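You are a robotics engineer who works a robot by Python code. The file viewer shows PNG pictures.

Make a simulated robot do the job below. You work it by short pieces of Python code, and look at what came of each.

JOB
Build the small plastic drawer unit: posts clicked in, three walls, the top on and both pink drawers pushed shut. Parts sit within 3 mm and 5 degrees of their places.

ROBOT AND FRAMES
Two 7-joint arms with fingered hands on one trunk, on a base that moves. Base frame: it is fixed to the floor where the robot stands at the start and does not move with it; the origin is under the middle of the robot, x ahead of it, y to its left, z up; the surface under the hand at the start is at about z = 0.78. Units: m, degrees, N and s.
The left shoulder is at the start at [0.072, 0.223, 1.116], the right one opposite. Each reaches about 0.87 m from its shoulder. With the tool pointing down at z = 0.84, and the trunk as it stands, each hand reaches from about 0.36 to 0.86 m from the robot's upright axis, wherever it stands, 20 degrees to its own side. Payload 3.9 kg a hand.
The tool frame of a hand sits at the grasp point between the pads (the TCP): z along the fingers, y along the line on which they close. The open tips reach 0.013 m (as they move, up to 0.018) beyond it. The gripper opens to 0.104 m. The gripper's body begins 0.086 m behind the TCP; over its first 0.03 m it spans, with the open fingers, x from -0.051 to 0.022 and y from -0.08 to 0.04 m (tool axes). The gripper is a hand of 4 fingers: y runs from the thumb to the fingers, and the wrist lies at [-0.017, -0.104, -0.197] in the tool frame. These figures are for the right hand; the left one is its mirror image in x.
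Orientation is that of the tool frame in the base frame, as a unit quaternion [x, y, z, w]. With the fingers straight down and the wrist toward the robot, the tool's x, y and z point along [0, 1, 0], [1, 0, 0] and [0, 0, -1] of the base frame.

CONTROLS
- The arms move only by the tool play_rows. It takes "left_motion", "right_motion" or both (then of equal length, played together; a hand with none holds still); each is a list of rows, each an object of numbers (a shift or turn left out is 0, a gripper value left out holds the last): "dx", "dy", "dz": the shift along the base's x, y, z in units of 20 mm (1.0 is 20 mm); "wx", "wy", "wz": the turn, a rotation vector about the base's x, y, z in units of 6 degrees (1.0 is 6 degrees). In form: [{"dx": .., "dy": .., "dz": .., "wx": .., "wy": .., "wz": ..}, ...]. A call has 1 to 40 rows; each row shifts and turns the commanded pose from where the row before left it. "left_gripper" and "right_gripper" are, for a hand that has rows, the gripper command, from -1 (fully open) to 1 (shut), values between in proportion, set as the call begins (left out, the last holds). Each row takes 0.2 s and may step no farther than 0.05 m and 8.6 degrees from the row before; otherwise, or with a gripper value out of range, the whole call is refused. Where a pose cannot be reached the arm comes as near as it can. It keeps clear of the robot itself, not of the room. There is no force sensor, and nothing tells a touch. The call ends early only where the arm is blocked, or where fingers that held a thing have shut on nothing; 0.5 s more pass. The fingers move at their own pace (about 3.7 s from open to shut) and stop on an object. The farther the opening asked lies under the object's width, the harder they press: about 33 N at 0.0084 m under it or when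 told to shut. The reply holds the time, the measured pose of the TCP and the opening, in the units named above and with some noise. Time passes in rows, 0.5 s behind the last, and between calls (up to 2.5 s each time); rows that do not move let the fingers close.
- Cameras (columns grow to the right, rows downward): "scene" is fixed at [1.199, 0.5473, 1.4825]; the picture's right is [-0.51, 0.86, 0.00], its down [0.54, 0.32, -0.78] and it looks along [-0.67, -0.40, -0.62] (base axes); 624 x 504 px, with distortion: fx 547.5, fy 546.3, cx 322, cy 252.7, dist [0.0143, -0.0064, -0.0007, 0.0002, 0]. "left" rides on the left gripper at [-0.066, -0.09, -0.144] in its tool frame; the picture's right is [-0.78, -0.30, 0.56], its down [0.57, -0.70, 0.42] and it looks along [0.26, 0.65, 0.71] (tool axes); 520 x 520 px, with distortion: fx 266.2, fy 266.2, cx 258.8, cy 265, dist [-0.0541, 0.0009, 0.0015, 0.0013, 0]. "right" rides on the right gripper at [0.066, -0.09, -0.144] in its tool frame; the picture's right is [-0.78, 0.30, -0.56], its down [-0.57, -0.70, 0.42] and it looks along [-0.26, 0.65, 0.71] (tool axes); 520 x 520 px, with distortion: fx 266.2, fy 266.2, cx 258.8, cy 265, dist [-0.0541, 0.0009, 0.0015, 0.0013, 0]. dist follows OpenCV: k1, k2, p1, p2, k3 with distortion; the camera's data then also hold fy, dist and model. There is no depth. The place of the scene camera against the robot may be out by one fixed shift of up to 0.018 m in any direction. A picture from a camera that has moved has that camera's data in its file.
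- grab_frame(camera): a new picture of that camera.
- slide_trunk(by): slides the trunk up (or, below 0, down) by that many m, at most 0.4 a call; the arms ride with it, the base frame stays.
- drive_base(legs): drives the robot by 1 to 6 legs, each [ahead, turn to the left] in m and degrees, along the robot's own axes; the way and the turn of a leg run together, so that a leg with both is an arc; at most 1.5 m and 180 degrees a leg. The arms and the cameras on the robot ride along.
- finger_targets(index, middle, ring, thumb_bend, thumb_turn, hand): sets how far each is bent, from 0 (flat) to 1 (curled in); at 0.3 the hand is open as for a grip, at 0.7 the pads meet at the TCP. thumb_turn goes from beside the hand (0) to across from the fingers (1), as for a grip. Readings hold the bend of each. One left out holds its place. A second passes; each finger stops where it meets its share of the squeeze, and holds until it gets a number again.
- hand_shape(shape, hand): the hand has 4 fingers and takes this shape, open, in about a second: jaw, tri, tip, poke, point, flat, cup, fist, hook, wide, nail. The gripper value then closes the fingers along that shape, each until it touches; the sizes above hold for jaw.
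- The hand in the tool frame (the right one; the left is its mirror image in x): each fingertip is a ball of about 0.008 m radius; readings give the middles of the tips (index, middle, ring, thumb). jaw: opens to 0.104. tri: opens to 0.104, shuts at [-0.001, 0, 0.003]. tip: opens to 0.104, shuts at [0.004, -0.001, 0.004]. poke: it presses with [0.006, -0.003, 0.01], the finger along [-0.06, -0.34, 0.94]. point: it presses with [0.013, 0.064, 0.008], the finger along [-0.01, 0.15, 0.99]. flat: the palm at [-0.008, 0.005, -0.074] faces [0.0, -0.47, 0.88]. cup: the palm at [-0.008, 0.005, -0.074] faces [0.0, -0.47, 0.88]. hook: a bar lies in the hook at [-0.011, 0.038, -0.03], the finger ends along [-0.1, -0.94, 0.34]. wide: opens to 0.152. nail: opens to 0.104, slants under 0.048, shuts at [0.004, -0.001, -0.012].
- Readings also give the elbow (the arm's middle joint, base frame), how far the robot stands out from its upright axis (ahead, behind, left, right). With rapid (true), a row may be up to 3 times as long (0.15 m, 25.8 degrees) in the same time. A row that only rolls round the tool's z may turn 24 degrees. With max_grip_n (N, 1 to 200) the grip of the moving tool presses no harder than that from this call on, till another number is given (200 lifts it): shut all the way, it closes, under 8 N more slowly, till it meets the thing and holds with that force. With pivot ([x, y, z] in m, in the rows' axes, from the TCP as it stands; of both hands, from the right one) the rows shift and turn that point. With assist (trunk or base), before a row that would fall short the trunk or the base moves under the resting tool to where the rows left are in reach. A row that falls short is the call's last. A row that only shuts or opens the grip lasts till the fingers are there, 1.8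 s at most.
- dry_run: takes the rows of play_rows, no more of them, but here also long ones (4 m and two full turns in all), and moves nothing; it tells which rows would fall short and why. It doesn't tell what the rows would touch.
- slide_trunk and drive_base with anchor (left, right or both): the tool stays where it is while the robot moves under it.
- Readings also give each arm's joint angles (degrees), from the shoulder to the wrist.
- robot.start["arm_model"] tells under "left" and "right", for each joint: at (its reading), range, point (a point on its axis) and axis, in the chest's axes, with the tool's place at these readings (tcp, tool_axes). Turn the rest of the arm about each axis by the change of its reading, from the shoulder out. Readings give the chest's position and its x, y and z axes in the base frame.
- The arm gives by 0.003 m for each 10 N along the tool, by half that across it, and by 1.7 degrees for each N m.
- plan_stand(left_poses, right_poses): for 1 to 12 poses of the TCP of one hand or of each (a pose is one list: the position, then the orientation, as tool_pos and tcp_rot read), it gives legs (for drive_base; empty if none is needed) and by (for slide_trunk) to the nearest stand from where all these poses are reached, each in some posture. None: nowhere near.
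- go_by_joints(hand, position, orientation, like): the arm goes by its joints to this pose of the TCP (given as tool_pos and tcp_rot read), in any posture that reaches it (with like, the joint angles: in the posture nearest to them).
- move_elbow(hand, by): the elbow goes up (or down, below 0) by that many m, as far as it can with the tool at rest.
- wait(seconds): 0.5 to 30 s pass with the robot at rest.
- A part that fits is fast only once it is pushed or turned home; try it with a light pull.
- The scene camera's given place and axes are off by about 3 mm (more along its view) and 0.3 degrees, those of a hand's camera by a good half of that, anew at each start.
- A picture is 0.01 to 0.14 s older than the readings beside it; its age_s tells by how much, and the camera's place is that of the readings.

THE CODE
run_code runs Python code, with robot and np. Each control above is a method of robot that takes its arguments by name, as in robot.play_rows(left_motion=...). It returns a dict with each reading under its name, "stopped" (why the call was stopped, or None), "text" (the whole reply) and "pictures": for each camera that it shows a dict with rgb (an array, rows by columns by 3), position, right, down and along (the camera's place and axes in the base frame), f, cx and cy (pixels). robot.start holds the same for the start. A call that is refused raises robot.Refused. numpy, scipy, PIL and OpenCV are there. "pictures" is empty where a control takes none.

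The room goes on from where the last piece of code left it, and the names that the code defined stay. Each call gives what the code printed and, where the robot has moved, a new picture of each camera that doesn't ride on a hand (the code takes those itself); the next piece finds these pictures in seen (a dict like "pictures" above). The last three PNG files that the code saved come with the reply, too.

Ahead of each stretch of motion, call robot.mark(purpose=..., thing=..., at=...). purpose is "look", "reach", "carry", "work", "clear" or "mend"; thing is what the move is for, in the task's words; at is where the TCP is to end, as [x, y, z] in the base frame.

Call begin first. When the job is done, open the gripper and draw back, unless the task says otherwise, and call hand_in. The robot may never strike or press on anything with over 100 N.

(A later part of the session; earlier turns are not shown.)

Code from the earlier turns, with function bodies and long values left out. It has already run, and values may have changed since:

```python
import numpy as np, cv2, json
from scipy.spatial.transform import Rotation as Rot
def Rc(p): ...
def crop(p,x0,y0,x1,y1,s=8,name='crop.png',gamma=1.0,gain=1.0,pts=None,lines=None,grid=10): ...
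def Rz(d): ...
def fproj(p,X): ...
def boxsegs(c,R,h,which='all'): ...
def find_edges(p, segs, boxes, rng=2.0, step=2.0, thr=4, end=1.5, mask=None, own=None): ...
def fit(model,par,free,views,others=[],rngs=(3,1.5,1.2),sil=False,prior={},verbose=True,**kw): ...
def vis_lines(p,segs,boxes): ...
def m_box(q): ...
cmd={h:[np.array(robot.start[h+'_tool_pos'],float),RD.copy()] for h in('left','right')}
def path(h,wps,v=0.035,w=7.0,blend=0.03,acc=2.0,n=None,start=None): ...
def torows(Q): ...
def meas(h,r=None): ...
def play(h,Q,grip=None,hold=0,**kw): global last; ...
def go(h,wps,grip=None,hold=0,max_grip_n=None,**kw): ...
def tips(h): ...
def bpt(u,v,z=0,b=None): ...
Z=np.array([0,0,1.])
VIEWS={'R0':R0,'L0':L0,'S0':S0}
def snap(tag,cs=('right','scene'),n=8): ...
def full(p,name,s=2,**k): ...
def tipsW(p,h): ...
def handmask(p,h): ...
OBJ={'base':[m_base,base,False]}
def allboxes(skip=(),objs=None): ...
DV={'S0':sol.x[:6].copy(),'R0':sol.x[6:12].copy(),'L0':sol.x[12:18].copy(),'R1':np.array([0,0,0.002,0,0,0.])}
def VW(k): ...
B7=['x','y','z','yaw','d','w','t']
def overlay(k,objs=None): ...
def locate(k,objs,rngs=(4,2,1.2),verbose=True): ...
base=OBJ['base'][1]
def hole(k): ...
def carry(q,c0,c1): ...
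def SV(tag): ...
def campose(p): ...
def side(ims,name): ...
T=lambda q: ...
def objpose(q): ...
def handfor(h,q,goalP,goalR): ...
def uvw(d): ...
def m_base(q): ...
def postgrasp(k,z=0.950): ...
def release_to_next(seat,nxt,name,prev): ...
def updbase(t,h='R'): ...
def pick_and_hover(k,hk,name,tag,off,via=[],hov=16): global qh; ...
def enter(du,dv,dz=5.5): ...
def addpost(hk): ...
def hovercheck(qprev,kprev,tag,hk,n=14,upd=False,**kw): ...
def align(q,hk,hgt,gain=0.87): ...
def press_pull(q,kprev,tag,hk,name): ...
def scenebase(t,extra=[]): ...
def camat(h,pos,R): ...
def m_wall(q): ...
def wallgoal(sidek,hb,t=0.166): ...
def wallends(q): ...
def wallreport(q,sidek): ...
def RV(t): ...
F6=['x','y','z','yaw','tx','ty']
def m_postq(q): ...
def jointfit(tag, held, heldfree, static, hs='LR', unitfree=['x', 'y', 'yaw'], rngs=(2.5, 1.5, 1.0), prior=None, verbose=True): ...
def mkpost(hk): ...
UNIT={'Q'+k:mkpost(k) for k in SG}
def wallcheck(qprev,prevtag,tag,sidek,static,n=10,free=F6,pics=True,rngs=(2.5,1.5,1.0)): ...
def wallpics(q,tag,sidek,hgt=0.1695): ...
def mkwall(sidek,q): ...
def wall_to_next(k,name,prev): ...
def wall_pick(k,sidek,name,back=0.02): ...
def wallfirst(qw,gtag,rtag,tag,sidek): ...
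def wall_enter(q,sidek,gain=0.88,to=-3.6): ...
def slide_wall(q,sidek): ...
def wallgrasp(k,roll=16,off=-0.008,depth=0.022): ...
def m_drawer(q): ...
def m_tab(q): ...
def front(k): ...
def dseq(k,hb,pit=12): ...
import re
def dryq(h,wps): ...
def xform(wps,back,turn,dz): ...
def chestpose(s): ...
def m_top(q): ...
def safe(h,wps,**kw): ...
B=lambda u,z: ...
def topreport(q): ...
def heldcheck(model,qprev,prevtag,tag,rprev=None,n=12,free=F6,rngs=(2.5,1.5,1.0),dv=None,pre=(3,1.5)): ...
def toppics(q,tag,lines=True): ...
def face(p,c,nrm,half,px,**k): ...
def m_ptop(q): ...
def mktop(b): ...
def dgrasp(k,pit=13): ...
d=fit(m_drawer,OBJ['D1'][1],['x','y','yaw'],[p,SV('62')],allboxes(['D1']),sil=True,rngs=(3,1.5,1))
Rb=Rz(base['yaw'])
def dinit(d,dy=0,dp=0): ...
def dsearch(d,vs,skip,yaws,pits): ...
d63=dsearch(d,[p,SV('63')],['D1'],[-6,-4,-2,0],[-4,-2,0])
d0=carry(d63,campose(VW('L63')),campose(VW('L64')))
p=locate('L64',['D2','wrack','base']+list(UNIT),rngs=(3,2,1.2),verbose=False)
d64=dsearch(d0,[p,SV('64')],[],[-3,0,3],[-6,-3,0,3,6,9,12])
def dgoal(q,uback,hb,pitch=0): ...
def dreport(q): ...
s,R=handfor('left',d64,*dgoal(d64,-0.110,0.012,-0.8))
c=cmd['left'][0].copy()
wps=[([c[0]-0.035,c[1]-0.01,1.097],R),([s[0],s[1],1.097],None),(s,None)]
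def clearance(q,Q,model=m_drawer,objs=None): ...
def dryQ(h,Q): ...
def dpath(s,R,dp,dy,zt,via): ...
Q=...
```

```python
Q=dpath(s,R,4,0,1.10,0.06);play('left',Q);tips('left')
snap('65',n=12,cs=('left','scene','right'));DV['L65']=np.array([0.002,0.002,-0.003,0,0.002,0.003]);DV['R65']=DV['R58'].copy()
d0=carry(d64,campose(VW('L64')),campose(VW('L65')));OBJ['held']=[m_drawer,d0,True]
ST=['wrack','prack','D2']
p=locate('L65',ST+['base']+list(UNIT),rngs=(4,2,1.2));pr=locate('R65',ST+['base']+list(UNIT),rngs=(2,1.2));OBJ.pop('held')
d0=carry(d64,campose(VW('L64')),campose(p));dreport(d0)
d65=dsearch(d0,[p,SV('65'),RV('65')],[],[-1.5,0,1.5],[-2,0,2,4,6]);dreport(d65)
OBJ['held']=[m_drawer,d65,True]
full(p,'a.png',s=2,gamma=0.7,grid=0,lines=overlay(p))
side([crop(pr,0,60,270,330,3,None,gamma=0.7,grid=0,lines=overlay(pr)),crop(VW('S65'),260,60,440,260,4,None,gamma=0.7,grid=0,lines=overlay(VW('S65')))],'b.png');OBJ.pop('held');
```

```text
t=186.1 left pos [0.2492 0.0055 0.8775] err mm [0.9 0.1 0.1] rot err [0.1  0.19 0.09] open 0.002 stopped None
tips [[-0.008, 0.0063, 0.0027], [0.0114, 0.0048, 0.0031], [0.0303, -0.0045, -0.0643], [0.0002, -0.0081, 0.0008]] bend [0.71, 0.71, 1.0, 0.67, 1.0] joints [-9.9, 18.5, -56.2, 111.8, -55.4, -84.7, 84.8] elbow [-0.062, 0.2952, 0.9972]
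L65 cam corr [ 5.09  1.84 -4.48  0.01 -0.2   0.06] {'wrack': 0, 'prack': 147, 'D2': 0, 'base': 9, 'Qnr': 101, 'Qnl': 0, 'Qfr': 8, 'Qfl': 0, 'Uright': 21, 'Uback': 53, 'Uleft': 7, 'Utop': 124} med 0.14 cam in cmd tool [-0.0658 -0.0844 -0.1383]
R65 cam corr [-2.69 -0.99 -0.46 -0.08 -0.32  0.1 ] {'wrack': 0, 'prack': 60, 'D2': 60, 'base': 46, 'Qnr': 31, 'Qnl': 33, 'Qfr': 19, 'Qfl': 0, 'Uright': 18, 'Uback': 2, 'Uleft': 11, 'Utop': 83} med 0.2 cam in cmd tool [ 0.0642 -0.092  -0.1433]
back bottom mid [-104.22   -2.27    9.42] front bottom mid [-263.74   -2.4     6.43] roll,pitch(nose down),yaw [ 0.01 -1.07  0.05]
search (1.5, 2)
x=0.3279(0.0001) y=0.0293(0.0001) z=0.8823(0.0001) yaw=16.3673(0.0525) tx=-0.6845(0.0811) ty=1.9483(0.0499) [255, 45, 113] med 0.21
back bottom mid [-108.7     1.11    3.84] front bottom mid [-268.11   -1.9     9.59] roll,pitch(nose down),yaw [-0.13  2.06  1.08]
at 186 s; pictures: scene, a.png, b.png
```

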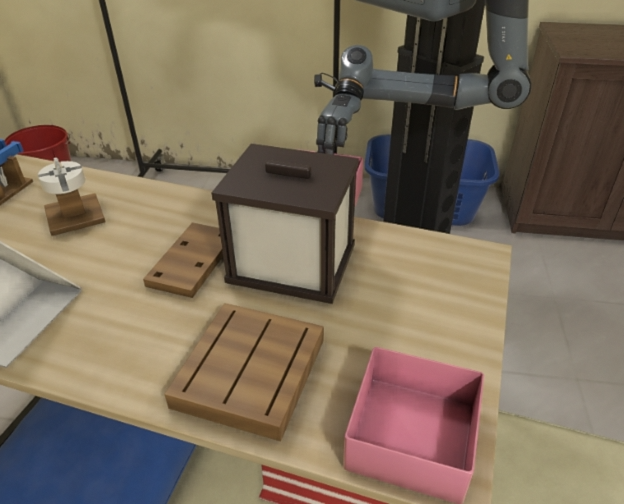

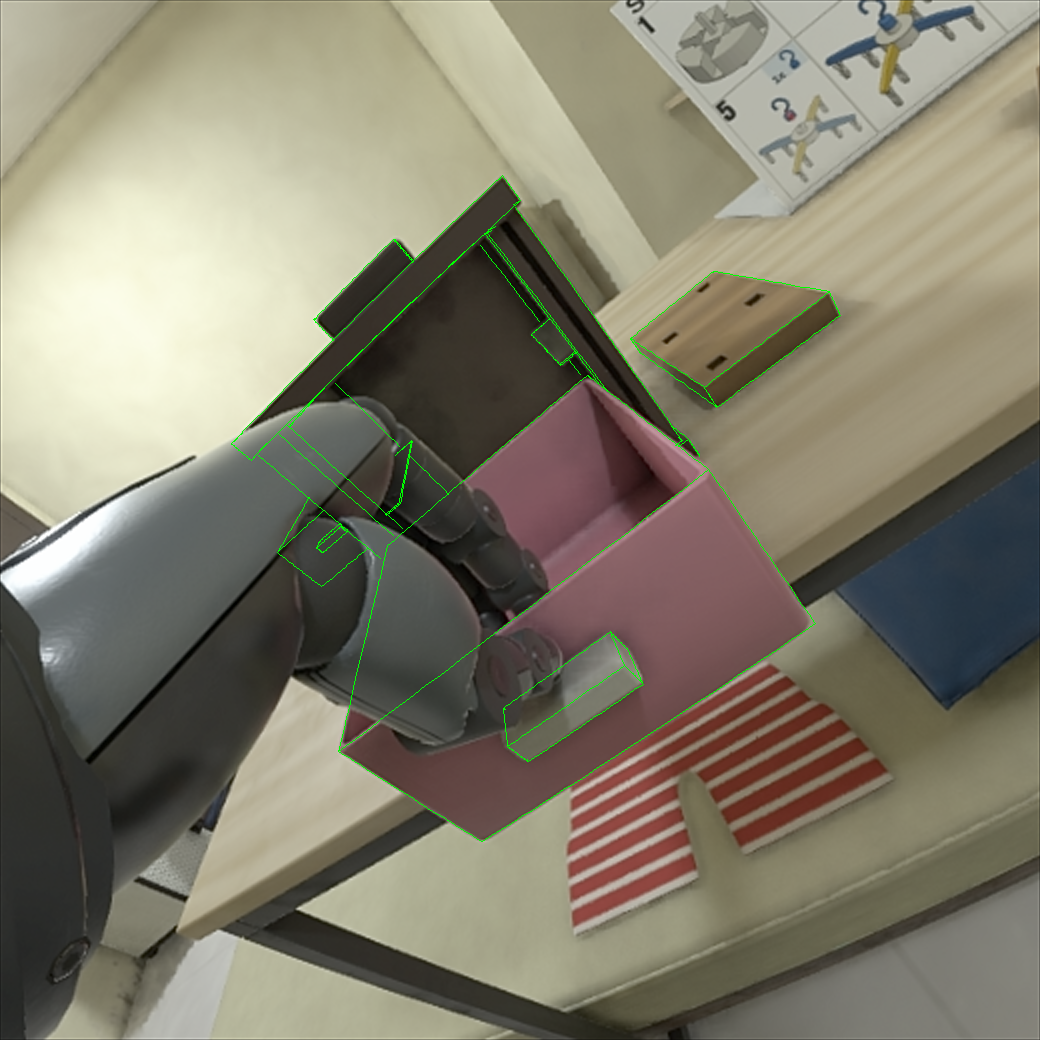

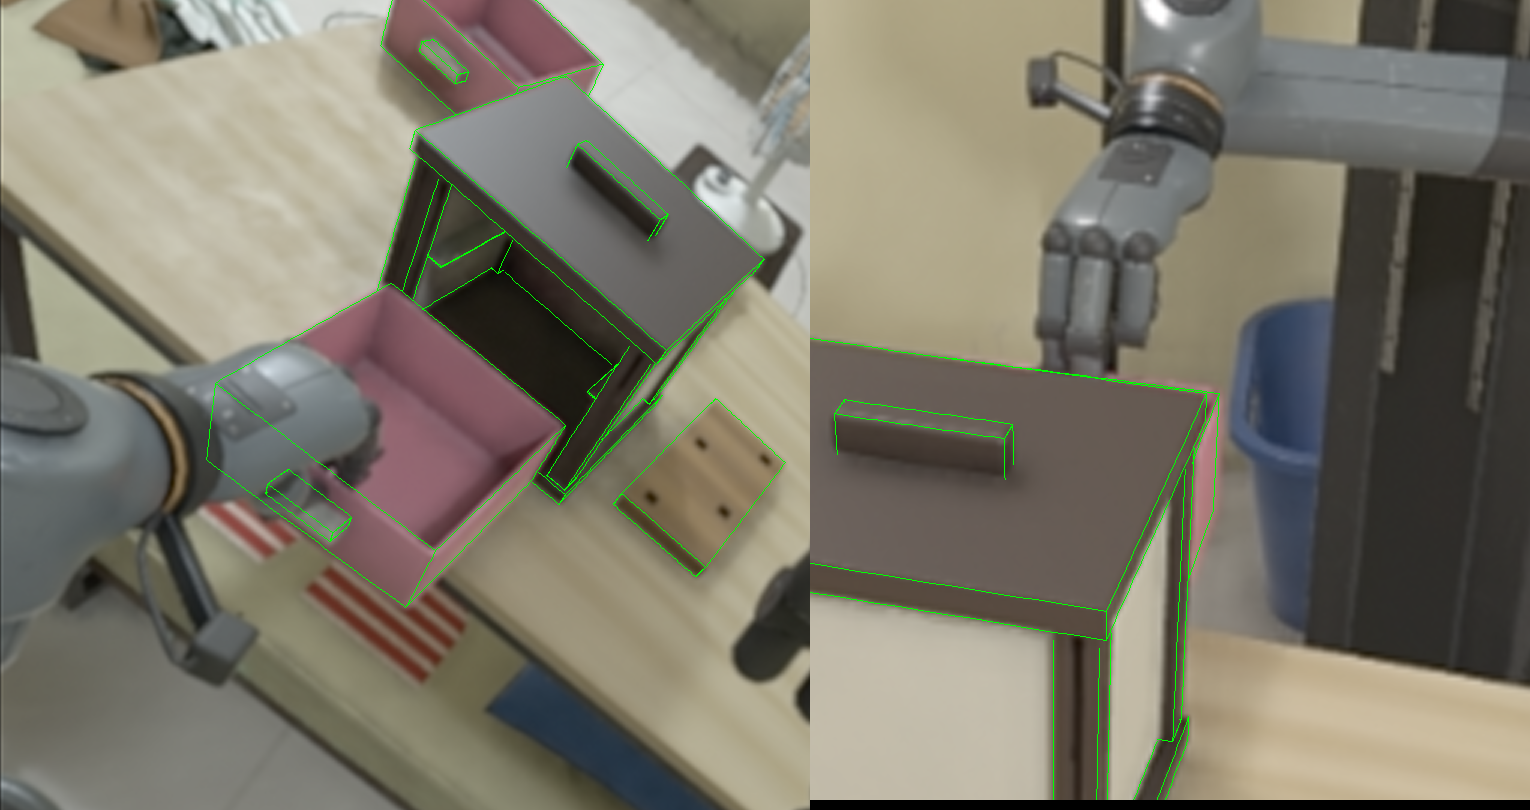

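```python
snap('65',n=30,cs=('left','scene','right'))
def RV(t):
    if 'mask' not in VIEWS['R'+t]: VIEWS['R'+t]['mask']=handmask(VIEWS['R'+t],'right')
    p=VW('R'+t);m=np.zeros((520,520),np.uint8);st=p['state'];tl,Rl=meas('left',st);Tl=tipsW(p,'left');W=lambda a:tl+Rl@np.array(a)
    def cap(a,b,r):
        u=fproj(p,[a,b])
        if (u>-900).all(): cv2.line(m,tuple(map(int,u[0])),tuple(map(int,u[1])),1,int(2*r*360/np.linalg.norm((a+b)/2-p['position'])))
    for a in Tl[:3]: cap(a,W([0.01,0.035,-0.05]),0.02)
    cap(Tl[3],W([0,-0.05,-0.08]),0.02);cap(W([0.012,0.01,-0.09]),W([0.017,-0.104,-0.197]),0.05);cap(W([0.017,-0.104,-0.197]),W([0.017,-0.15,-0.26]),0.055);cap(W([-0.066,-0.09,-0.144]),W([0,-0.1,-0.19]),0.025)
    p['mask']=p['mask']|(m>0);return p
def m_drawer(q):
    S_,B=m_box(q);c,R,h=B[0];P_=T(q)
    S_=[[a+0.04*(b-a),b-0.04*(b-a)] for a,b in S_[:8]]+boxsegs(c,R,h-[0.001,0.001,0.002],'vert')
    return S_,B+[(P_+R@[-q['d']/2-q['hl']/2,0,-q['hz']-q['ht']/2],R,np.array([q['hl']/2,q['hw']/2,q['ht']/2]))]
dd=fit(m_drawer,{**OBJ['D2'][1],**{k:d[k] for k in('x','y')},'yaw':13.15},B7,[VW(k) for k in('S0','L0','R3','R12','L61')],[],sil=True,rngs=(2,1.2))
for k in 'dwt': d65[k]=dd[k];OBJ['D2'][1][k]=dd[k]
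OBJ['D2'][0]=m_drawer
d65=jointfit('65',[m_drawer,d65],F6,ST,rngs=(2,1.3,1.0));dreport(d65)
p=VW('L65')
side([face(p,hole('nr')+0.1695*Z-Rb@[0.0097,0,0],-Rb[:,0],0.025,600,gamma=0.8,gain=3),crop(p,225,85,365,245,5,None,gamma=0.8,gain=3.0,grid=0)],'a.png')
```

```text
x=0.5480(0.0001) y=0.3878(0.0000) z=0.8584(0.0001) yaw=13.1469(0.0337) d=0.1611(0.0002) w=0.1575(0.0001) t=0.0771(0.0004) [106, 153, 132, 179, 97] med 0.1
unit {'x': 0.5069, 'y': 0.0782, 'yaw': 15.2414} held {'x': 0.3269, 'y': 0.0289, 'z': 0.8813, 'yaw': 16.6279, 'tx': -0.5109, 'ty': 1.7545}
  L65 [ 2.36  0.79 -8.2   0.15 -0.84  0.15] {'base': (11, 0.16), 'Qnr': (130, 0.15), 'Qfr': (23, 0.08), 'Uright': (23, 0.31), 'Uback': (96, 0.09), 'Uleft': (11, 0.37), 'Utop': (139, 0.14), 'held': (157, 0.12)}
  R65 [-2.1  -0.18 -0.23 -0.03 -0.23 -0.02] {'base': (56, 0.3), 'Qnr': (34, 0.16), 'Qnl': (42, 0.24), 'Qfr': (23, 0.33), 'Uright': (23, 0.24), 'Uback': (7, 0.16), 'Uleft': (14, 0.04), 'Utop': (113, 0.14), 'held': (82, 0.07)}
  S65  {'base': (114, 0.1), 'Qnl': (39, 0.17), 'Qfr': (36, 0.14), 'Qfl': (74, 0.33), 'Uback': (43, 0.1), 'Uleft': (18, 0.09), 'Utop': (162, 0.16), 'held': (27, 0.29)}
back bottom mid [-108.53    1.66    2.68] front bottom mid [-269.51   -2.24    7.82] roll,pitch(nose down),yaw [-0.01  1.83  1.39]
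at 186 s; pictures: a.png
```

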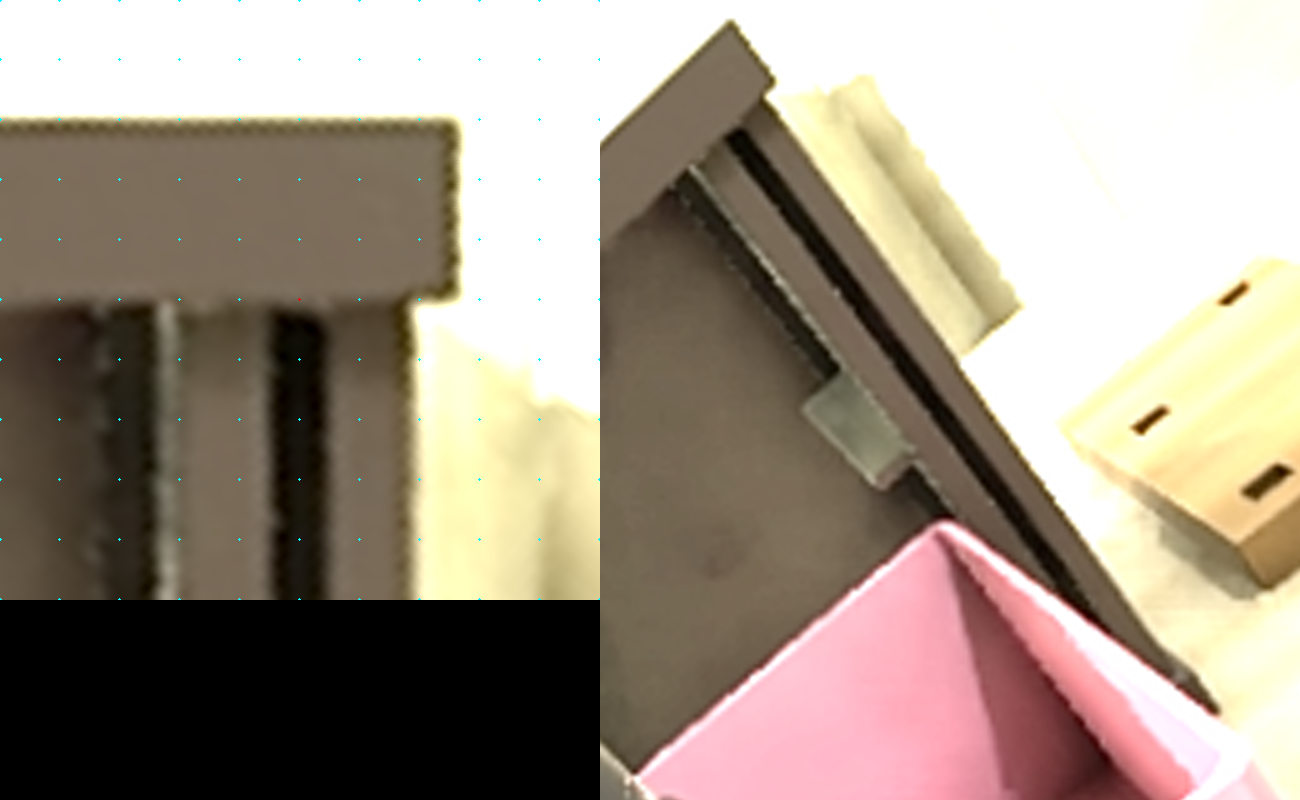

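```python
s,R=handfor('left',d65,*dgoal(d65,-0.094,0.0035,0.0))
go('left',[(s,R)],n=4)
def dcheck(q,prev,tag,n=12):
    q=heldcheck(m_drawer,q,prev,tag,n=n,dv=[0.003,0.001,-0.005,0.001,-0.003,0.002],rngs=(3,2,1.3,1.0));dreport(q)
    OBJ['held']=[m_drawer,q,True];p=VW('L'+tag);pr=VW('R'+tag)
    side([crop(p,160,70,460,430,2,None,gamma=0.55,grid=0,lines=overlay(p,['held'])),crop(pr,60,90,240,270,4,None,gamma=0.55,grid=0,lines=vis_lines(pr,m_drawer(q)[0],allboxes()))],'a.png');OBJ.pop('held');return q
d66=dcheck(d65,'65','66',n=20)
face(VW('L66'),bpt(-0.0652,-0.07,0.085),-Rb[:,0],0.02,500,gamma=0.8,gain=3,name='b.png');
```

```text
t=187.3 left pos [0.2605 0.013  0.8723] err mm [ 1.1  2.2 -0.8] rot err [ 0.1   0.04 -0.05] open 0.002 stopped None
unit {'x': 0.5069, 'y': 0.0782, 'yaw': 15.2871} held {'x': 0.3379, 'y': 0.0329, 'z': 0.8841, 'yaw': 14.7148, 'tx': -0.7554, 'ty': 1.8373}
  L66 [ 6.51  0.92 -3.75 -0.04  0.    0.24] {'base': (10, 0.23), 'Qnr': (111, 0.15), 'Qfr': (25, 0.05), 'Uright': (28, 0.25), 'Uback': (98, 0.08), 'Uleft': (5, 0.45), 'Utop': (240, 0.19), 'held': (151, 0.08)}
  R66 [-1.65 -0.16 -0.43 -0.   -0.21 -0.06] {'base': (57, 0.29), 'Qnr': (27, 0.25), 'Qnl': (38, 0.24), 'Qfr': (23, 0.34), 'Uright': (26, 0.2), 'Uback': (8, 0.19), 'Uleft': (10, 0.05), 'Utop': (116, 0.14), 'held': (71, 0.13)}
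  S66  {'base': (117, 0.11), 'Qnl': (38, 0.19), 'Qfr': (36, 0.12), 'Qfl': (73, 0.32), 'Uback': (43, 0.09), 'Uleft': (18, 0.12), 'Utop': (163, 0.16), 'held': (2, 0.39)}
back bottom mid [-97.03  -0.22   5.36] front bottom mid [-258.04    1.4    10.89] roll,pitch(nose down),yaw [-0.25  1.97 -0.57]
at 187 s; pictures: scene, a.png, b.png
```

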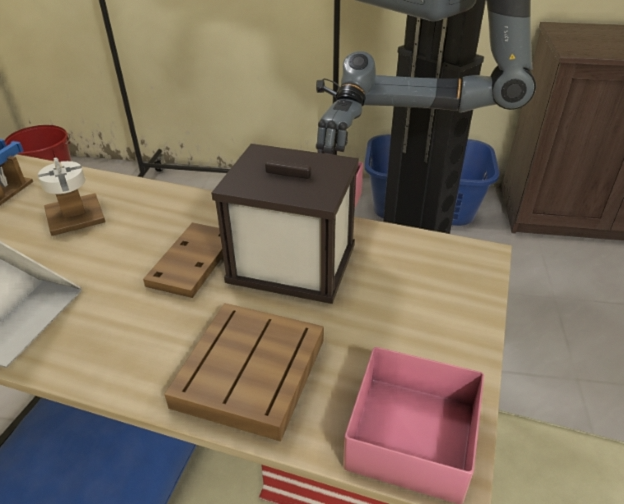

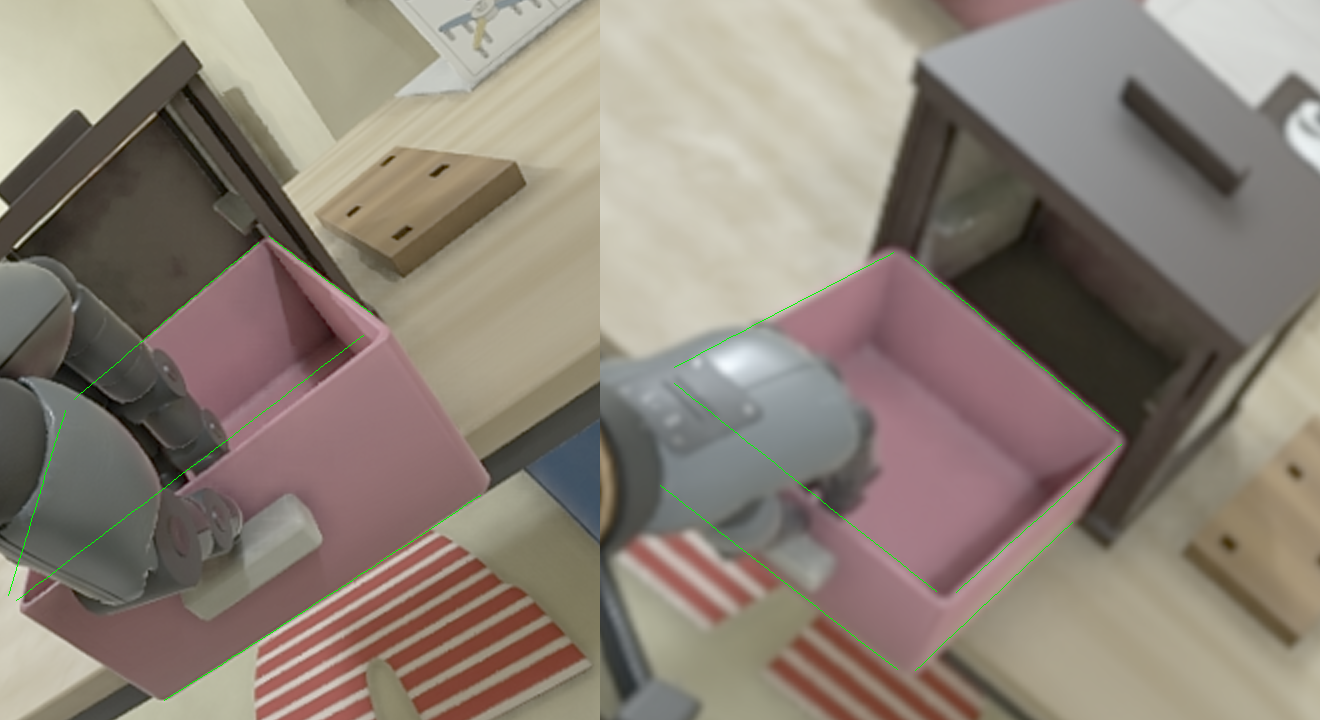

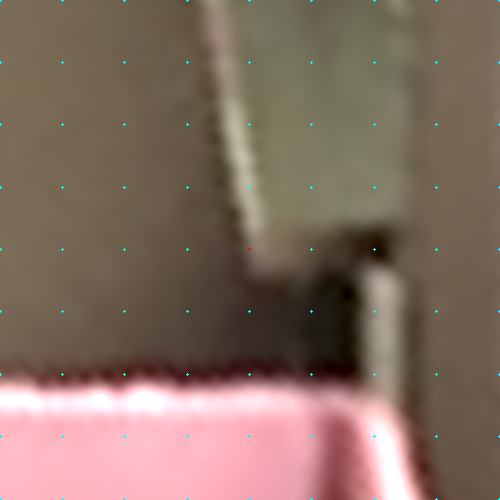

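```python
def m_drawer(q):
    P_,R=objpose(q);d,w,t,e=q['d']/2,q['w']/2,q['t'],q.get('e',0.0025);W=lambda *a:P_+R@np.array(a,float)
    B=[(W(s*(d-e/2),0,-t/2),R,np.array([e/2,w,t/2])) for s in(-1,1)]+[(W(0,s*(w-e/2),-t/2),R,np.array([d,e/2,t/2])) for s in(-1,1)]+[(W(0,0,-t+0.0015),R,np.array([d,w,0.0015]))]
    k=0.006;S_=[]
    for s in(-1,1):
        S_+=[[W(s*d,-w+k,-t),W(s*d,w-k,-t)],[W(-d+k,s*w,-t),W(d-k,s*w,-t)]]
    # rim edges that face away from cameras in front and to the right
    S_+=[[W(d,-w+k,0),W(d,w-k,0)],[W(-d+e,-w+k,0),W(-d+e,w-k,0)],[W(-d+k,w,0),W(d-k,w,0)]]
    if q.get('cam','L')=='L': S_+=[[W(-d+k,-w,0),W(d-k,-w,0)],[W(-d+0.002,-w+0.0002,-k),W(-d+0.002,-w+0.0002,-t+k)],[W(-d+0.001,w-0.001,-k),W(-d+0.001,w-0.001,-t+k)]]
    else: S_+=[[W(-d+k,-w+e,0),W(d-k,-w+e,0)],[W(d-0.001,-w+0.001,-k),W(d-0.001,-w+0.001,-t+k)]]
    hl,hz,ht,hw=q['hl'],q['hz'],q['ht'],q['hw']/2
    S_+=[[W(-d,-hw+.003,-hz),W(-d,hw-.003,-hz)],[W(-d-hl,-hw+.003,-hz-ht),W(-d-hl,hw-.003,-hz-ht)],[W(-d-.002,-hw,-hz-ht),W(-d-hl+.002,-hw,-hz-ht)]]
    return S_,B+[(W(-d-hl/2,0,-hz-ht/2),R,np.array([hl/2,hw,ht/2]))]
# calibrate the look of a drawer of known pose in the left camera
dk={**dd,'e':0.0025,'tx':0,'ty':0}
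dk=fit(m_drawer,dk,['e','hl','hz','hw'],[VW('L61'),VW('L0')],[],rngs=(3,2,1.2),thr=2)
for k in('e','hl','hz','hw'): d66[k]=dk[k];OBJ['D2'][1][k]=dk[k]
print('check on known pose');fit(m_drawer,dk,F6,[VW('L61')],[],rngs=(2,1.2),thr=2);fit(m_drawer,dk,F6,[VW('L62')],[],rngs=(3,2,1.2),thr=2)
def dfit2(q,tag):
    a=fit(m_drawer,{**q,'cam':'L'},F6,[VW('L'+tag)],allboxes(),rngs=(5,3,2,1.2),thr=2);dreport(a)
    b=fit(m_drawer,{**a,'cam':'R'},F6,[RV(tag)],allboxes(),rngs=(2,1.2),thr=2,prior=dict(z=0.001,tx=0.5,ty=0.5));dreport(b)
    p=VW('L'+tag);pr=VW('R'+tag)
    side([crop(p,160,70,460,430,2,None,gamma=0.55,grid=0,lines=vis_lines(p,*m_drawer(a))),crop(pr,60,90,240,270,4,None,gamma=0.55,grid=0,lines=vis_lines(pr,m_drawer({**a,'cam':'R'})[0],m_drawer(a)[1]+allboxes()))],'a.png');return a
d66=dfit2(dinit(d66,0,-1),'66')
```

```text
e=0.0001(0.0001) hl=0.0163(0.0001) hz=0.0266(0.0001) hw=0.0470(0.0002) [234, 247] med 0.08
check on known pose
x=0.5481(0.0001) y=0.3878(0.0001) z=0.8582(0.0002) yaw=13.2240(0.0635) tx=0.6190(0.1483) ty=-0.1070(0.0730) [220] med 0.1
x=0.5475(0.0001) y=0.3885(0.0001) z=0.8601(0.0001) yaw=13.1262(0.0661) tx=0.9007(0.1097) ty=-0.0365(0.0494) [186] med 0.09
x=0.3406(0.0001) y=0.0328(0.0000) z=0.8811(0.0001) yaw=15.0887(0.0522) tx=-0.0955(0.0704) ty=0.2925(0.0385) [252] med 0.09
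back bottom mid [-92.23  -0.25   4.67] front bottom mid [-253.34    0.31    5.54] roll,pitch(nose down),yaw [-0.02  0.31 -0.2 ]
x=0.3378(0.0008) y=0.0349(0.0005) z=0.8816(0.0012) yaw=14.9401(0.1610) tx=-1.8436(0.1926) ty=0.1047(0.2604) [114] med 0.14
back bottom mid [-94.76  -0.01   4.83] front bottom mid [-255.86    0.99    6.45] roll,pitch(nose down),yaw [-1.75  0.58 -0.35]
at 187 s; pictures: a.png
```

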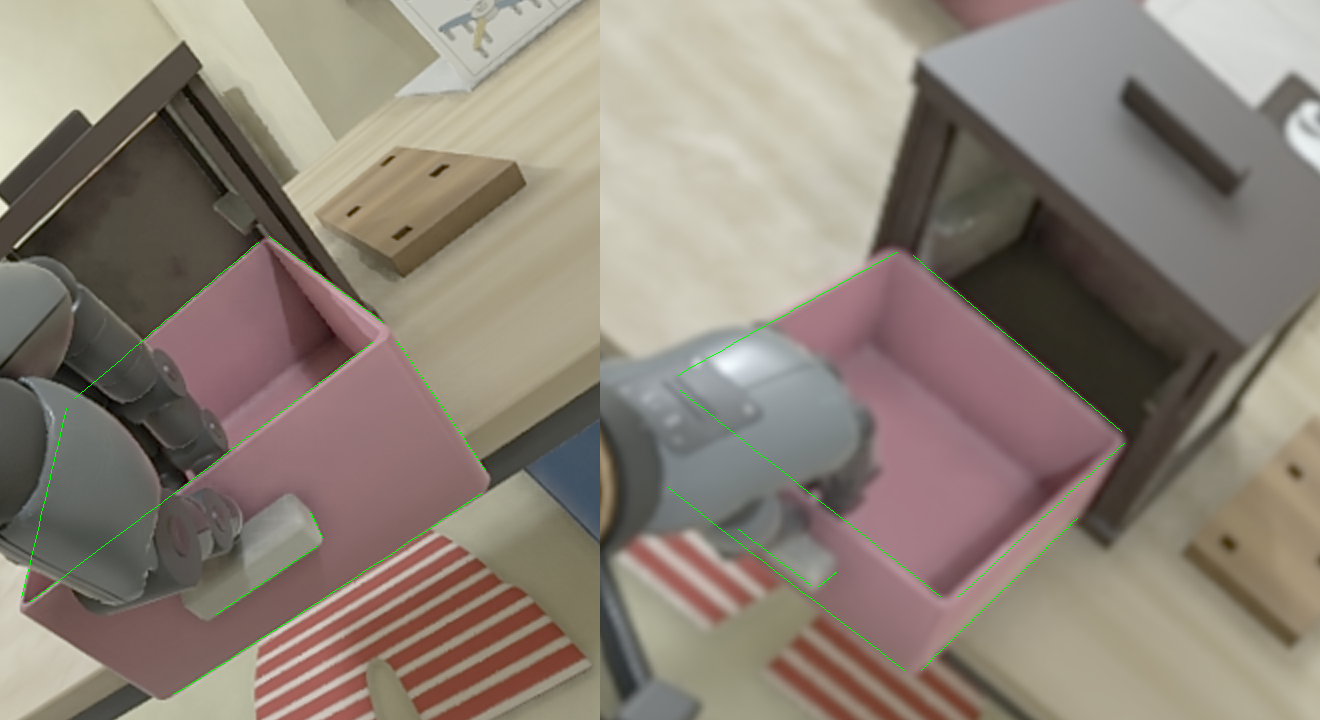

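```python
s1,R1=handfor('left',d66,*dgoal(d66,-0.080,0.0032,0.1));s2,_=handfor('left',d66,*dgoal(d66,-0.068,0.0022,0.1));s3,_=handfor('left',d66,*dgoal(d66,-0.052,0.002,0.1))
wps=[(s1,R1),(s2,None),(s3,None)];safe('left',wps,v=0.009,blend=0.005);go('left',wps,v=0.009,blend=0.005)
def dcheck(q,prev,tag,n=12,pics=True):
    snap(tag,n=n,cs=('left','scene','right'));DV['L'+tag]=DV['L'+prev].copy();DV['R'+tag]=np.r_[VW('R'+prev)['position']-VIEWS['R'+tag]['position'],Rot.from_matrix(Rc(VW('R'+prev)).T@Rc(VIEWS['R'+tag])).as_rotvec()]
    OBJ['held']=[m_drawer,carry(q,campose(VW('L'+prev)),campose(VW('L'+tag))),True]
    b0=dict(base);jointfit(tag,None,[],ST,rngs=(3,2,1.2),verbose=False);OBJ.pop('held')
    print('unit',round(base['x'],4),round(base['y'],4),round(base['yaw'],2),'moved',uvw(T(base)-T(b0)),'L corr',np.round(DV['L'+tag]*[1e3,1e3,1e3,57.3,57.3,57.3],2))
    return dfit2(carry(q,campose(VW('L'+prev)),campose(VW('L'+tag))),tag)
d67=dcheck(d66,'66','67')
```

```text
t=189.0 left pos [0.2981 0.0209 0.8699] err mm [ 0.1 -0.1  0.1] rot err [-0.02  0.24 -0.02] open 0.002 stopped None
unit 0.5117 0.0842 11.27 moved [5.89 5.   0.  ] L corr [ 7.2  23.42 -2.25 -0.01  0.15 -2.71]
x=0.3803(0.0002) y=0.0570(0.0001) z=0.8806(0.0001) yaw=9.9954(0.1311) tx=-4.4478(0.1287) ty=0.2123(0.0694) [163] med 0.26
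back bottom mid [-55.05  -8.65   3.45] front bottom mid [-216.09   -4.95    6.2 ] roll,pitch(nose down),yaw [-4.33  1.03 -1.28]
x=0.3880(0.0018) y=0.0617(0.0012) z=0.8639(0.0026) yaw=10.0097(0.6826) tx=-8.1877(0.7829) ty=-1.3450(0.6733) [49] med 0.17
back bottom mid [-45.53 -10.82 -11.49] front bottom mid [-206.6    -7.25  -11.22] roll,pitch(nose down),yaw [-8.3   0.19 -1.26]
at 189 s; pictures: scene, a.png
```

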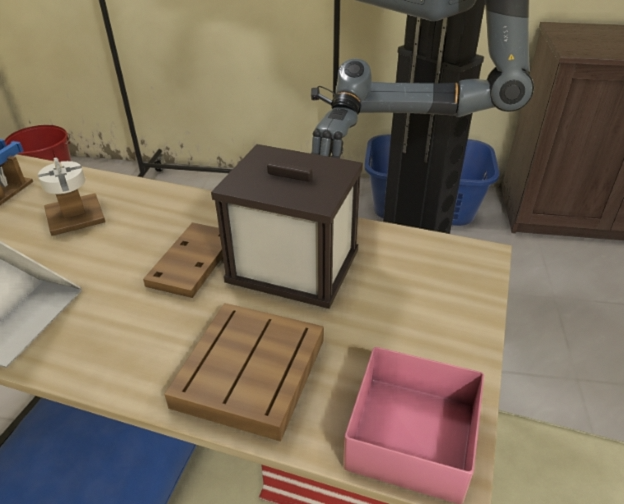

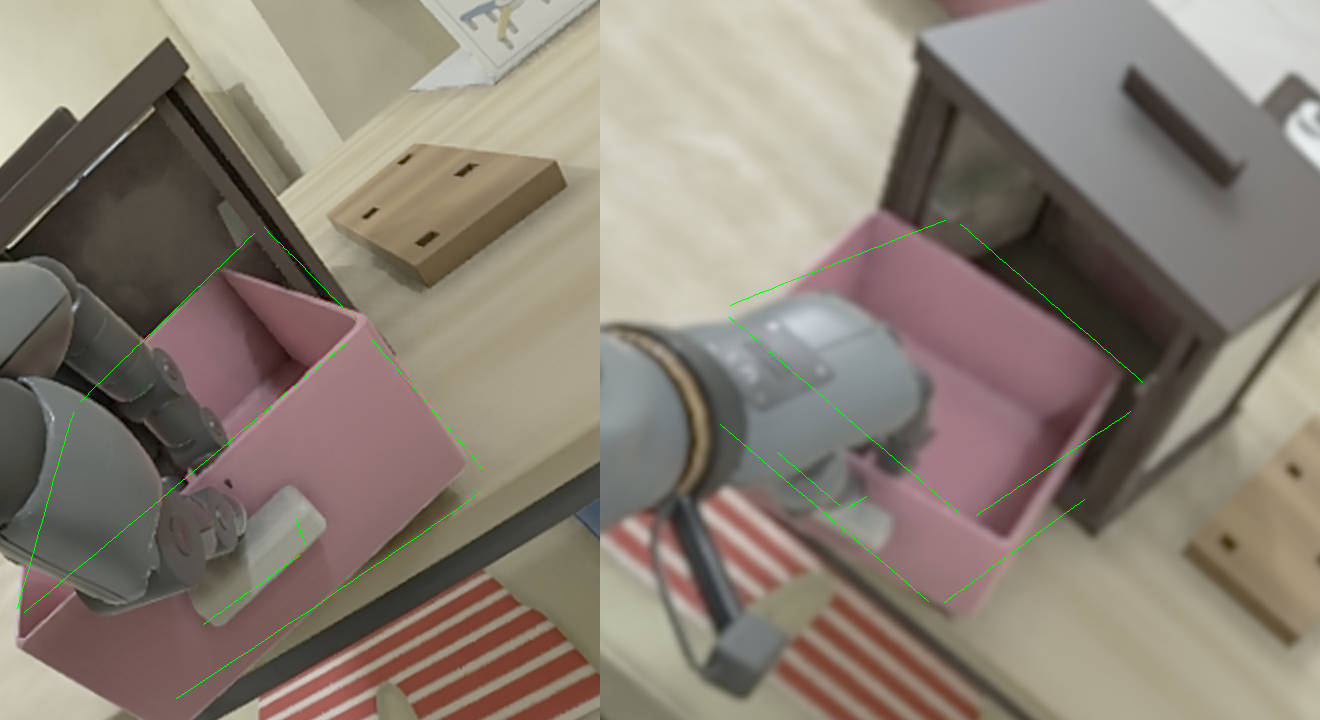

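```python
tips('left')
snap('67',n=24,cs=('left','scene','right'))
def m_unit(b):
    S_,B=m_base(b)
    for k,f in UNIT.items():
        o=f(b);s_,b_=o[0](o[1]);B=B+b_
        if k[0]=='Q' or k=='Utop':S_=S_+s_
    return S_,B
def setunit(b):
    base.update({k:b[k] for k in('x','y','yaw')})
    for k,f in UNIT.items():OBJ[k]=f(base)
print('ref');fit(m_unit,{**base,'x':0.5069,'y':0.0782,'yaw':15.28},['x','y','yaw'],[SV('66')],[],sil=True,rngs=(2,1.2))
setunit(fit(m_unit,{**base,'x':0.513,'y':0.080,'yaw':11.5},['x','y','yaw'],[SV('67')],[],sil=True,rngs=(5,3,2,1.2)))
DV['L67']=DV['L66'].copy();DV['R67']=DV['R66'].copy()
d0=dinit(carry(d66,campose(VW('L66')),campose(VW('L67'))),12,0);OBJ['held']=[m_drawer,d0,True]
p=locate('L67',ST+['base']+list(UNIT),rngs=(4,2,1.2));pr=locate('R67',ST+['base']+list(UNIT),rngs=(2,1.2));OBJ.pop('held')
d0=dinit(carry(d66,campose(VW('L66')),campose(p)),0,0)
d67=dsearch(d0,[p],[],[8,10,12,14,16],[-2,0,2]);d67=dfit2(d67,'67')
side([crop(VW('R66'),105,135,165,195,10,None,gamma=0.55,grid=0),crop(VW('R67'),105,130,165,190,10,None,gamma=0.55,grid=0)],'b.png')
side([crop(VW('R66'),160,180,220,240,10,None,gamma=0.55,grid=0),crop(VW('R67'),160,170,220,230,10,None,gamma=0.55,grid=0)],'c.png')
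```

```text
tips [[-0.0072, 0.0074, 0.0023], [0.0114, 0.0029, 0.0019], [0.0303, -0.0045, -0.0643], [-0.0012, -0.0077, 0.0015]] bend [0.7, 0.72, 1.0, 0.67, 1.0] joints [-6.8, 21.0, -51.2, 108.7, -51.9, -78.8, 85.2] elbow [-0.0442, 0.299, 0.9997]
ref
x=0.5067(0.0001) y=0.0781(0.0001) yaw=15.2199(0.0623) [244] med 0.11
x=0.5116(0.0001) y=0.0843(0.0001) yaw=11.1951(0.0669) [240] med 0.13
L67 cam corr [ 5.12  1.9  -3.64 -0.09 -0.07  0.03] {'wrack': 0, 'prack': 167, 'D2': 0, 'base': 13, 'Qnr': 122, 'Qnl': 0, 'Qfr': 0, 'Qfl': 0, 'Uright': 20, 'Uback': 83, 'Uleft': 10, 'Utop': 143} med 0.13 cam in cmd tool [-0.0655 -0.086  -0.1398]
R67 cam corr [-5.03 -1.59 -0.48 -0.04 -0.46  0.06] {'wrack': 0, 'prack': 63, 'D2': 40, 'base': 45, 'Qnr': 31, 'Qnl': 25, 'Qfr': 19, 'Qfl': 0, 'Uright': 18, 'Uback': 0, 'Uleft': 6, 'Utop': 92} med 0.2 cam in cmd tool [ 0.0646 -0.0933 -0.1425]
search (12, 0)
x=0.3703(0.0001) y=0.0564(0.0001) z=0.8773(0.0001) yaw=26.4395(0.1218) tx=-0.5383(0.1845) ty=-0.1090(0.0637) [153] med 0.09
x=0.3705(0.0001) y=0.0565(0.0001) z=0.8771(0.0001) yaw=26.3280(0.0815) tx=-0.8011(0.0759) ty=0.1418(0.0616) [226] med 0.12
back bottom mid [-66.46  20.16   0.43] front bottom mid [-221.98  -21.89    1.79] roll,pitch(nose down),yaw [-0.72  0.39 15.13]
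x=0.3673(0.0011) y=0.0519(0.0006) z=0.8803(0.0014) yaw=27.1956(0.1798) tx=-0.8193(0.2633) ty=0.6847(0.3044) [90] med 0.08
back bottom mid [-71.55  17.53   2.85] front bottom mid [-226.4   -26.86    5.61] roll,pitch(nose down),yaw [-0.55  0.92 16.  ]
at 189 s; pictures: a.png, b.png, c.png
```

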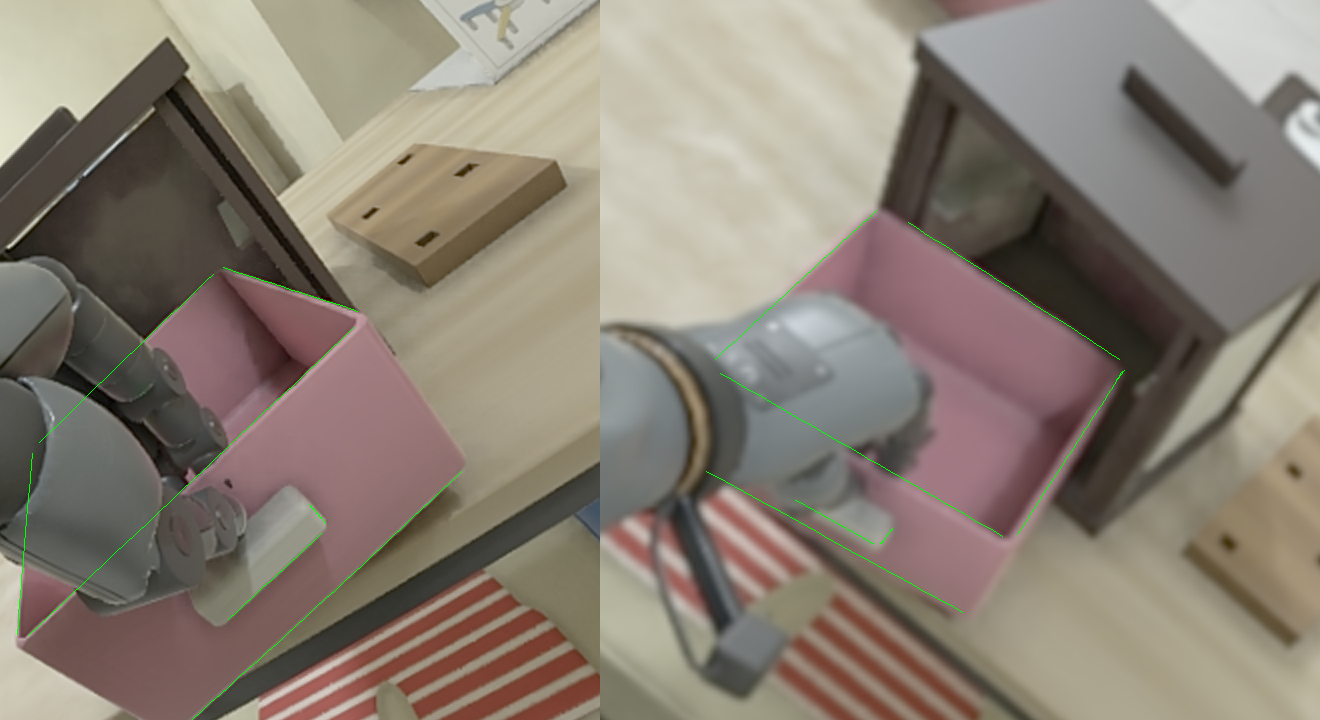

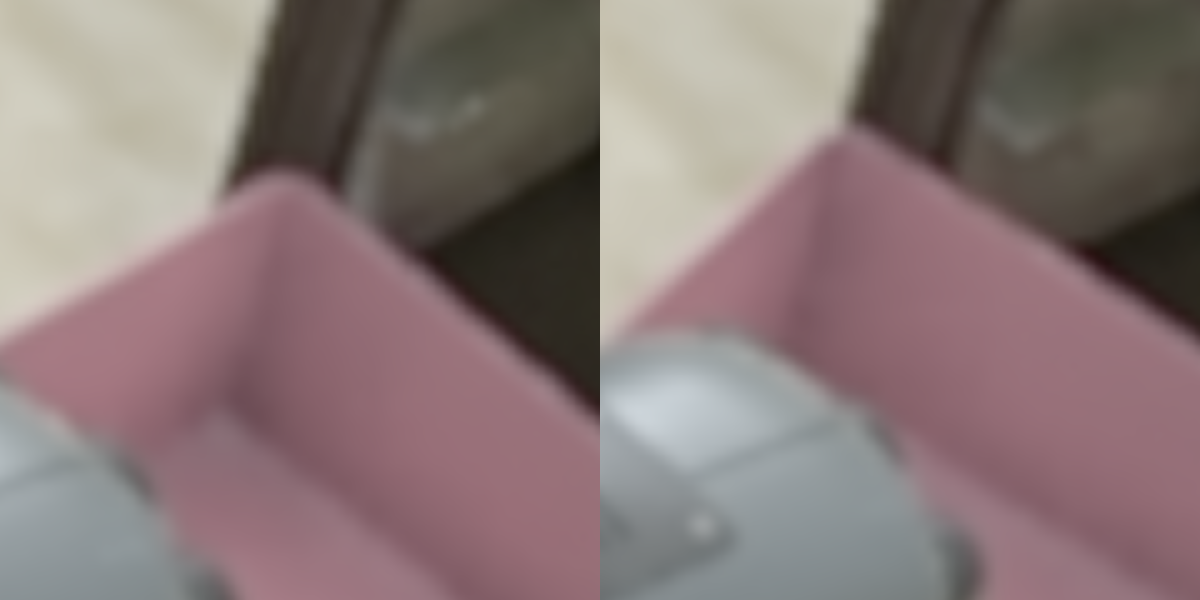

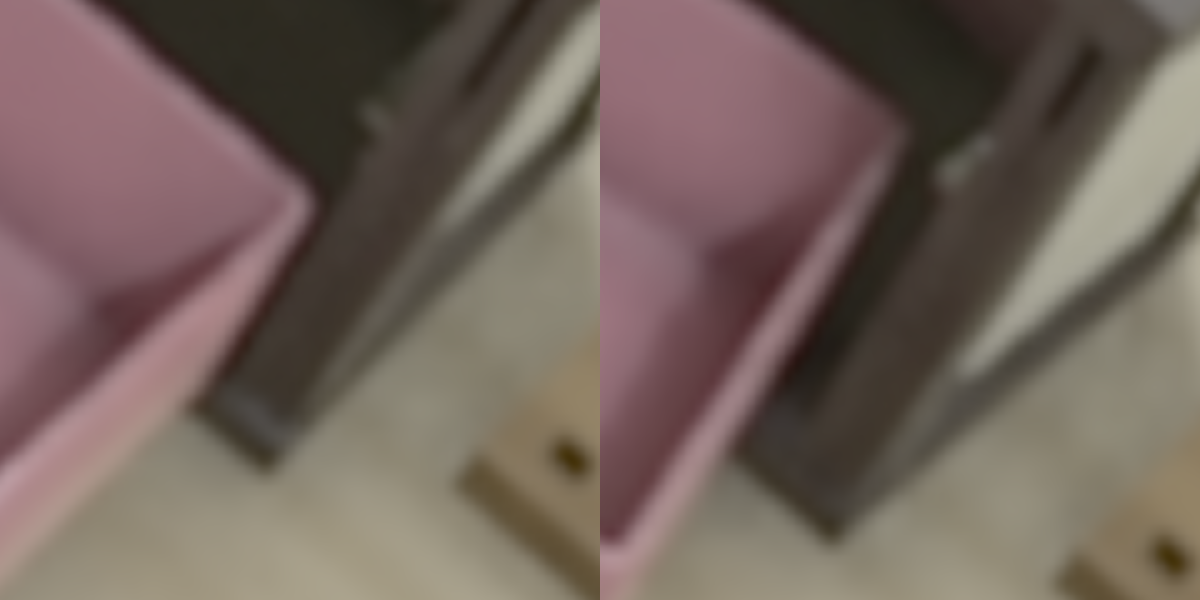

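```python
def dgoal(q,uback,hb,pitch=0,yaw=0,v=0):
    R=Rz(base['yaw']+yaw)@Rot.from_euler('y',pitch,degrees=True).as_matrix()
    return bpt(uback,v,hb)+R@[-q['d']/2,0,q['t']],R
robot.mark(purpose='mend',thing='first pink drawer',at=bpt(-0.125,0,0.068).tolist())
wps=[handfor('left',d67,*dgoal(d67,-0.072,0.0025,0.2,14,0.017)),handfor('left',d67,*dgoal(d67,-0.078,0.0035,0.1,10,0.008))]
safe('left',wps,n=6,blend=0.003);go('left',wps,n=6,blend=0.003);tips('left')
def dcheck(q,prev,tag,n=14,yaws=(-4,-2,0,2),pits=(0,)):
    snap(tag,n=n,cs=('left','scene','right'));DV['L'+tag]=DV['L'+prev].copy();DV['R'+tag]=np.r_[VW('R'+prev)['position']-VIEWS['R'+tag]['position'],Rot.from_matrix(Rc(VW('R'+prev)).T@Rc(VIEWS['R'+tag])).as_rotvec()]
    b0=dict(base);b=fit(m_unit,base,['x','y','yaw'],[SV(tag)],[],sil=True,rngs=(4,2,1.2),verbose=False);b['x']+=0.0002;b['y']+=0.0001;b['yaw']+=0.06;setunit(b)
    print('unit',round(base['x'],4),round(base['y'],4),round(base['yaw'],2),'moved',uvw(T(base)-T(b0)))
    OBJ['held']=[m_drawer,carry(q,campose(VW('L'+prev)),campose(VW('L'+tag))),True]
    p=locate('L'+tag,ST+['base']+list(UNIT),rngs=(3,2,1.2),verbose=False);locate('R'+tag,ST+['base']+list(UNIT),rngs=(2,1.2),verbose=False);OBJ.pop('held')
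    print('L corr',np.round(DV['L'+tag]*[1e3,1e3,1e3,57.3,57.3,57.3],2),'R corr',np.round(DV['R'+tag]*[1e3,1e3,1e3,57.3,57.3,57.3],2))
    d=carry(q,campose(VW('L'+prev)),campose(p));best=None;ob=allboxes()
    for dy in yaws:
        for dp in pits:
            qq=dinit(d,dy,dp);sg,bx=m_drawer(qq);sc=np.minimum(find_edges(p,sg,bx+ob,rng=2.5,step=4,mask=p['mask'])[:,6],12).sum()
            if best is None or sc>best[0]:best=(sc,qq)
    return dfit2(best[1],tag)
def dfit2(q,tag):
    a=fit(m_drawer,{**q,'cam':'L'},F6,[VW('L'+tag)],allboxes(),rngs=(5,3,2,1.2),thr=2,verbose=False);print('L:',end=' ');dreport(a)
    b=fit(m_drawer,{**a,'cam':'R'},F6,[RV(tag)],allboxes(),rngs=(2,1.2),thr=2,prior=dict(z=0.0003,tx=0.1,ty=0.1),verbose=False);print('R:',end=' ');dreport(b)
    p=VW('L'+tag);pr=VW('R'+tag)
    side([crop(p,160,70,460,430,2,None,gamma=0.55,grid=0,lines=vis_lines(p,m_drawer(a)[0],m_drawer(a)[1]+allboxes())),crop(pr,60,70,240,250,4,None,gamma=0.55,grid=0,lines=vis_lines(pr,m_drawer({**a,'cam':'R'})[0],m_drawer(a)[1]+allboxes()))],'a.png');return a
d68=dcheck(d67,'67','68',yaws=(-8,-6,-4,-2,0))
```

```text
t=190.6 left pos [0.2826 0.0199 0.8717] err mm [-0.6  0.8 -0.1] rot err [-0.06  0.33  0.12] open 0.0018 stopped None
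tips [[-0.0072, 0.0074, 0.0023], [0.0114, 0.0029, 0.0019], [0.0303, -0.0045, -0.0643], [-0.0012, -0.0077, 0.0015]] bend [0.71, 0.71, 1.0, 0.67, 1.0] joints [-8.7, 24.3, -52.8, 112.1, -52.2, -76.1, 83.5] elbow [-0.0496, 0.3217, 1.0015]
unit 0.5119 0.0845 11.18 moved [0.34 0.15 0.  ]
L corr [ 5.66  2.   -2.37 -0.05 -0.04  0.25] R corr [-2.36 -0.88  0.15 -0.13 -0.35  0.02]
L: back bottom mid [-75.53  -0.76   6.22] front bottom mid [-235.61  -18.82    4.68] roll,pitch(nose down),yaw [ 0.23 -0.54  6.44]
R: back bottom mid [-77.48  -2.88   5.69] front bottom mid [-237.91  -17.59    5.51] roll,pitch(nose down),yaw [-1.55 -0.13  5.24]
at 191 s; pictures: scene, a.png
```

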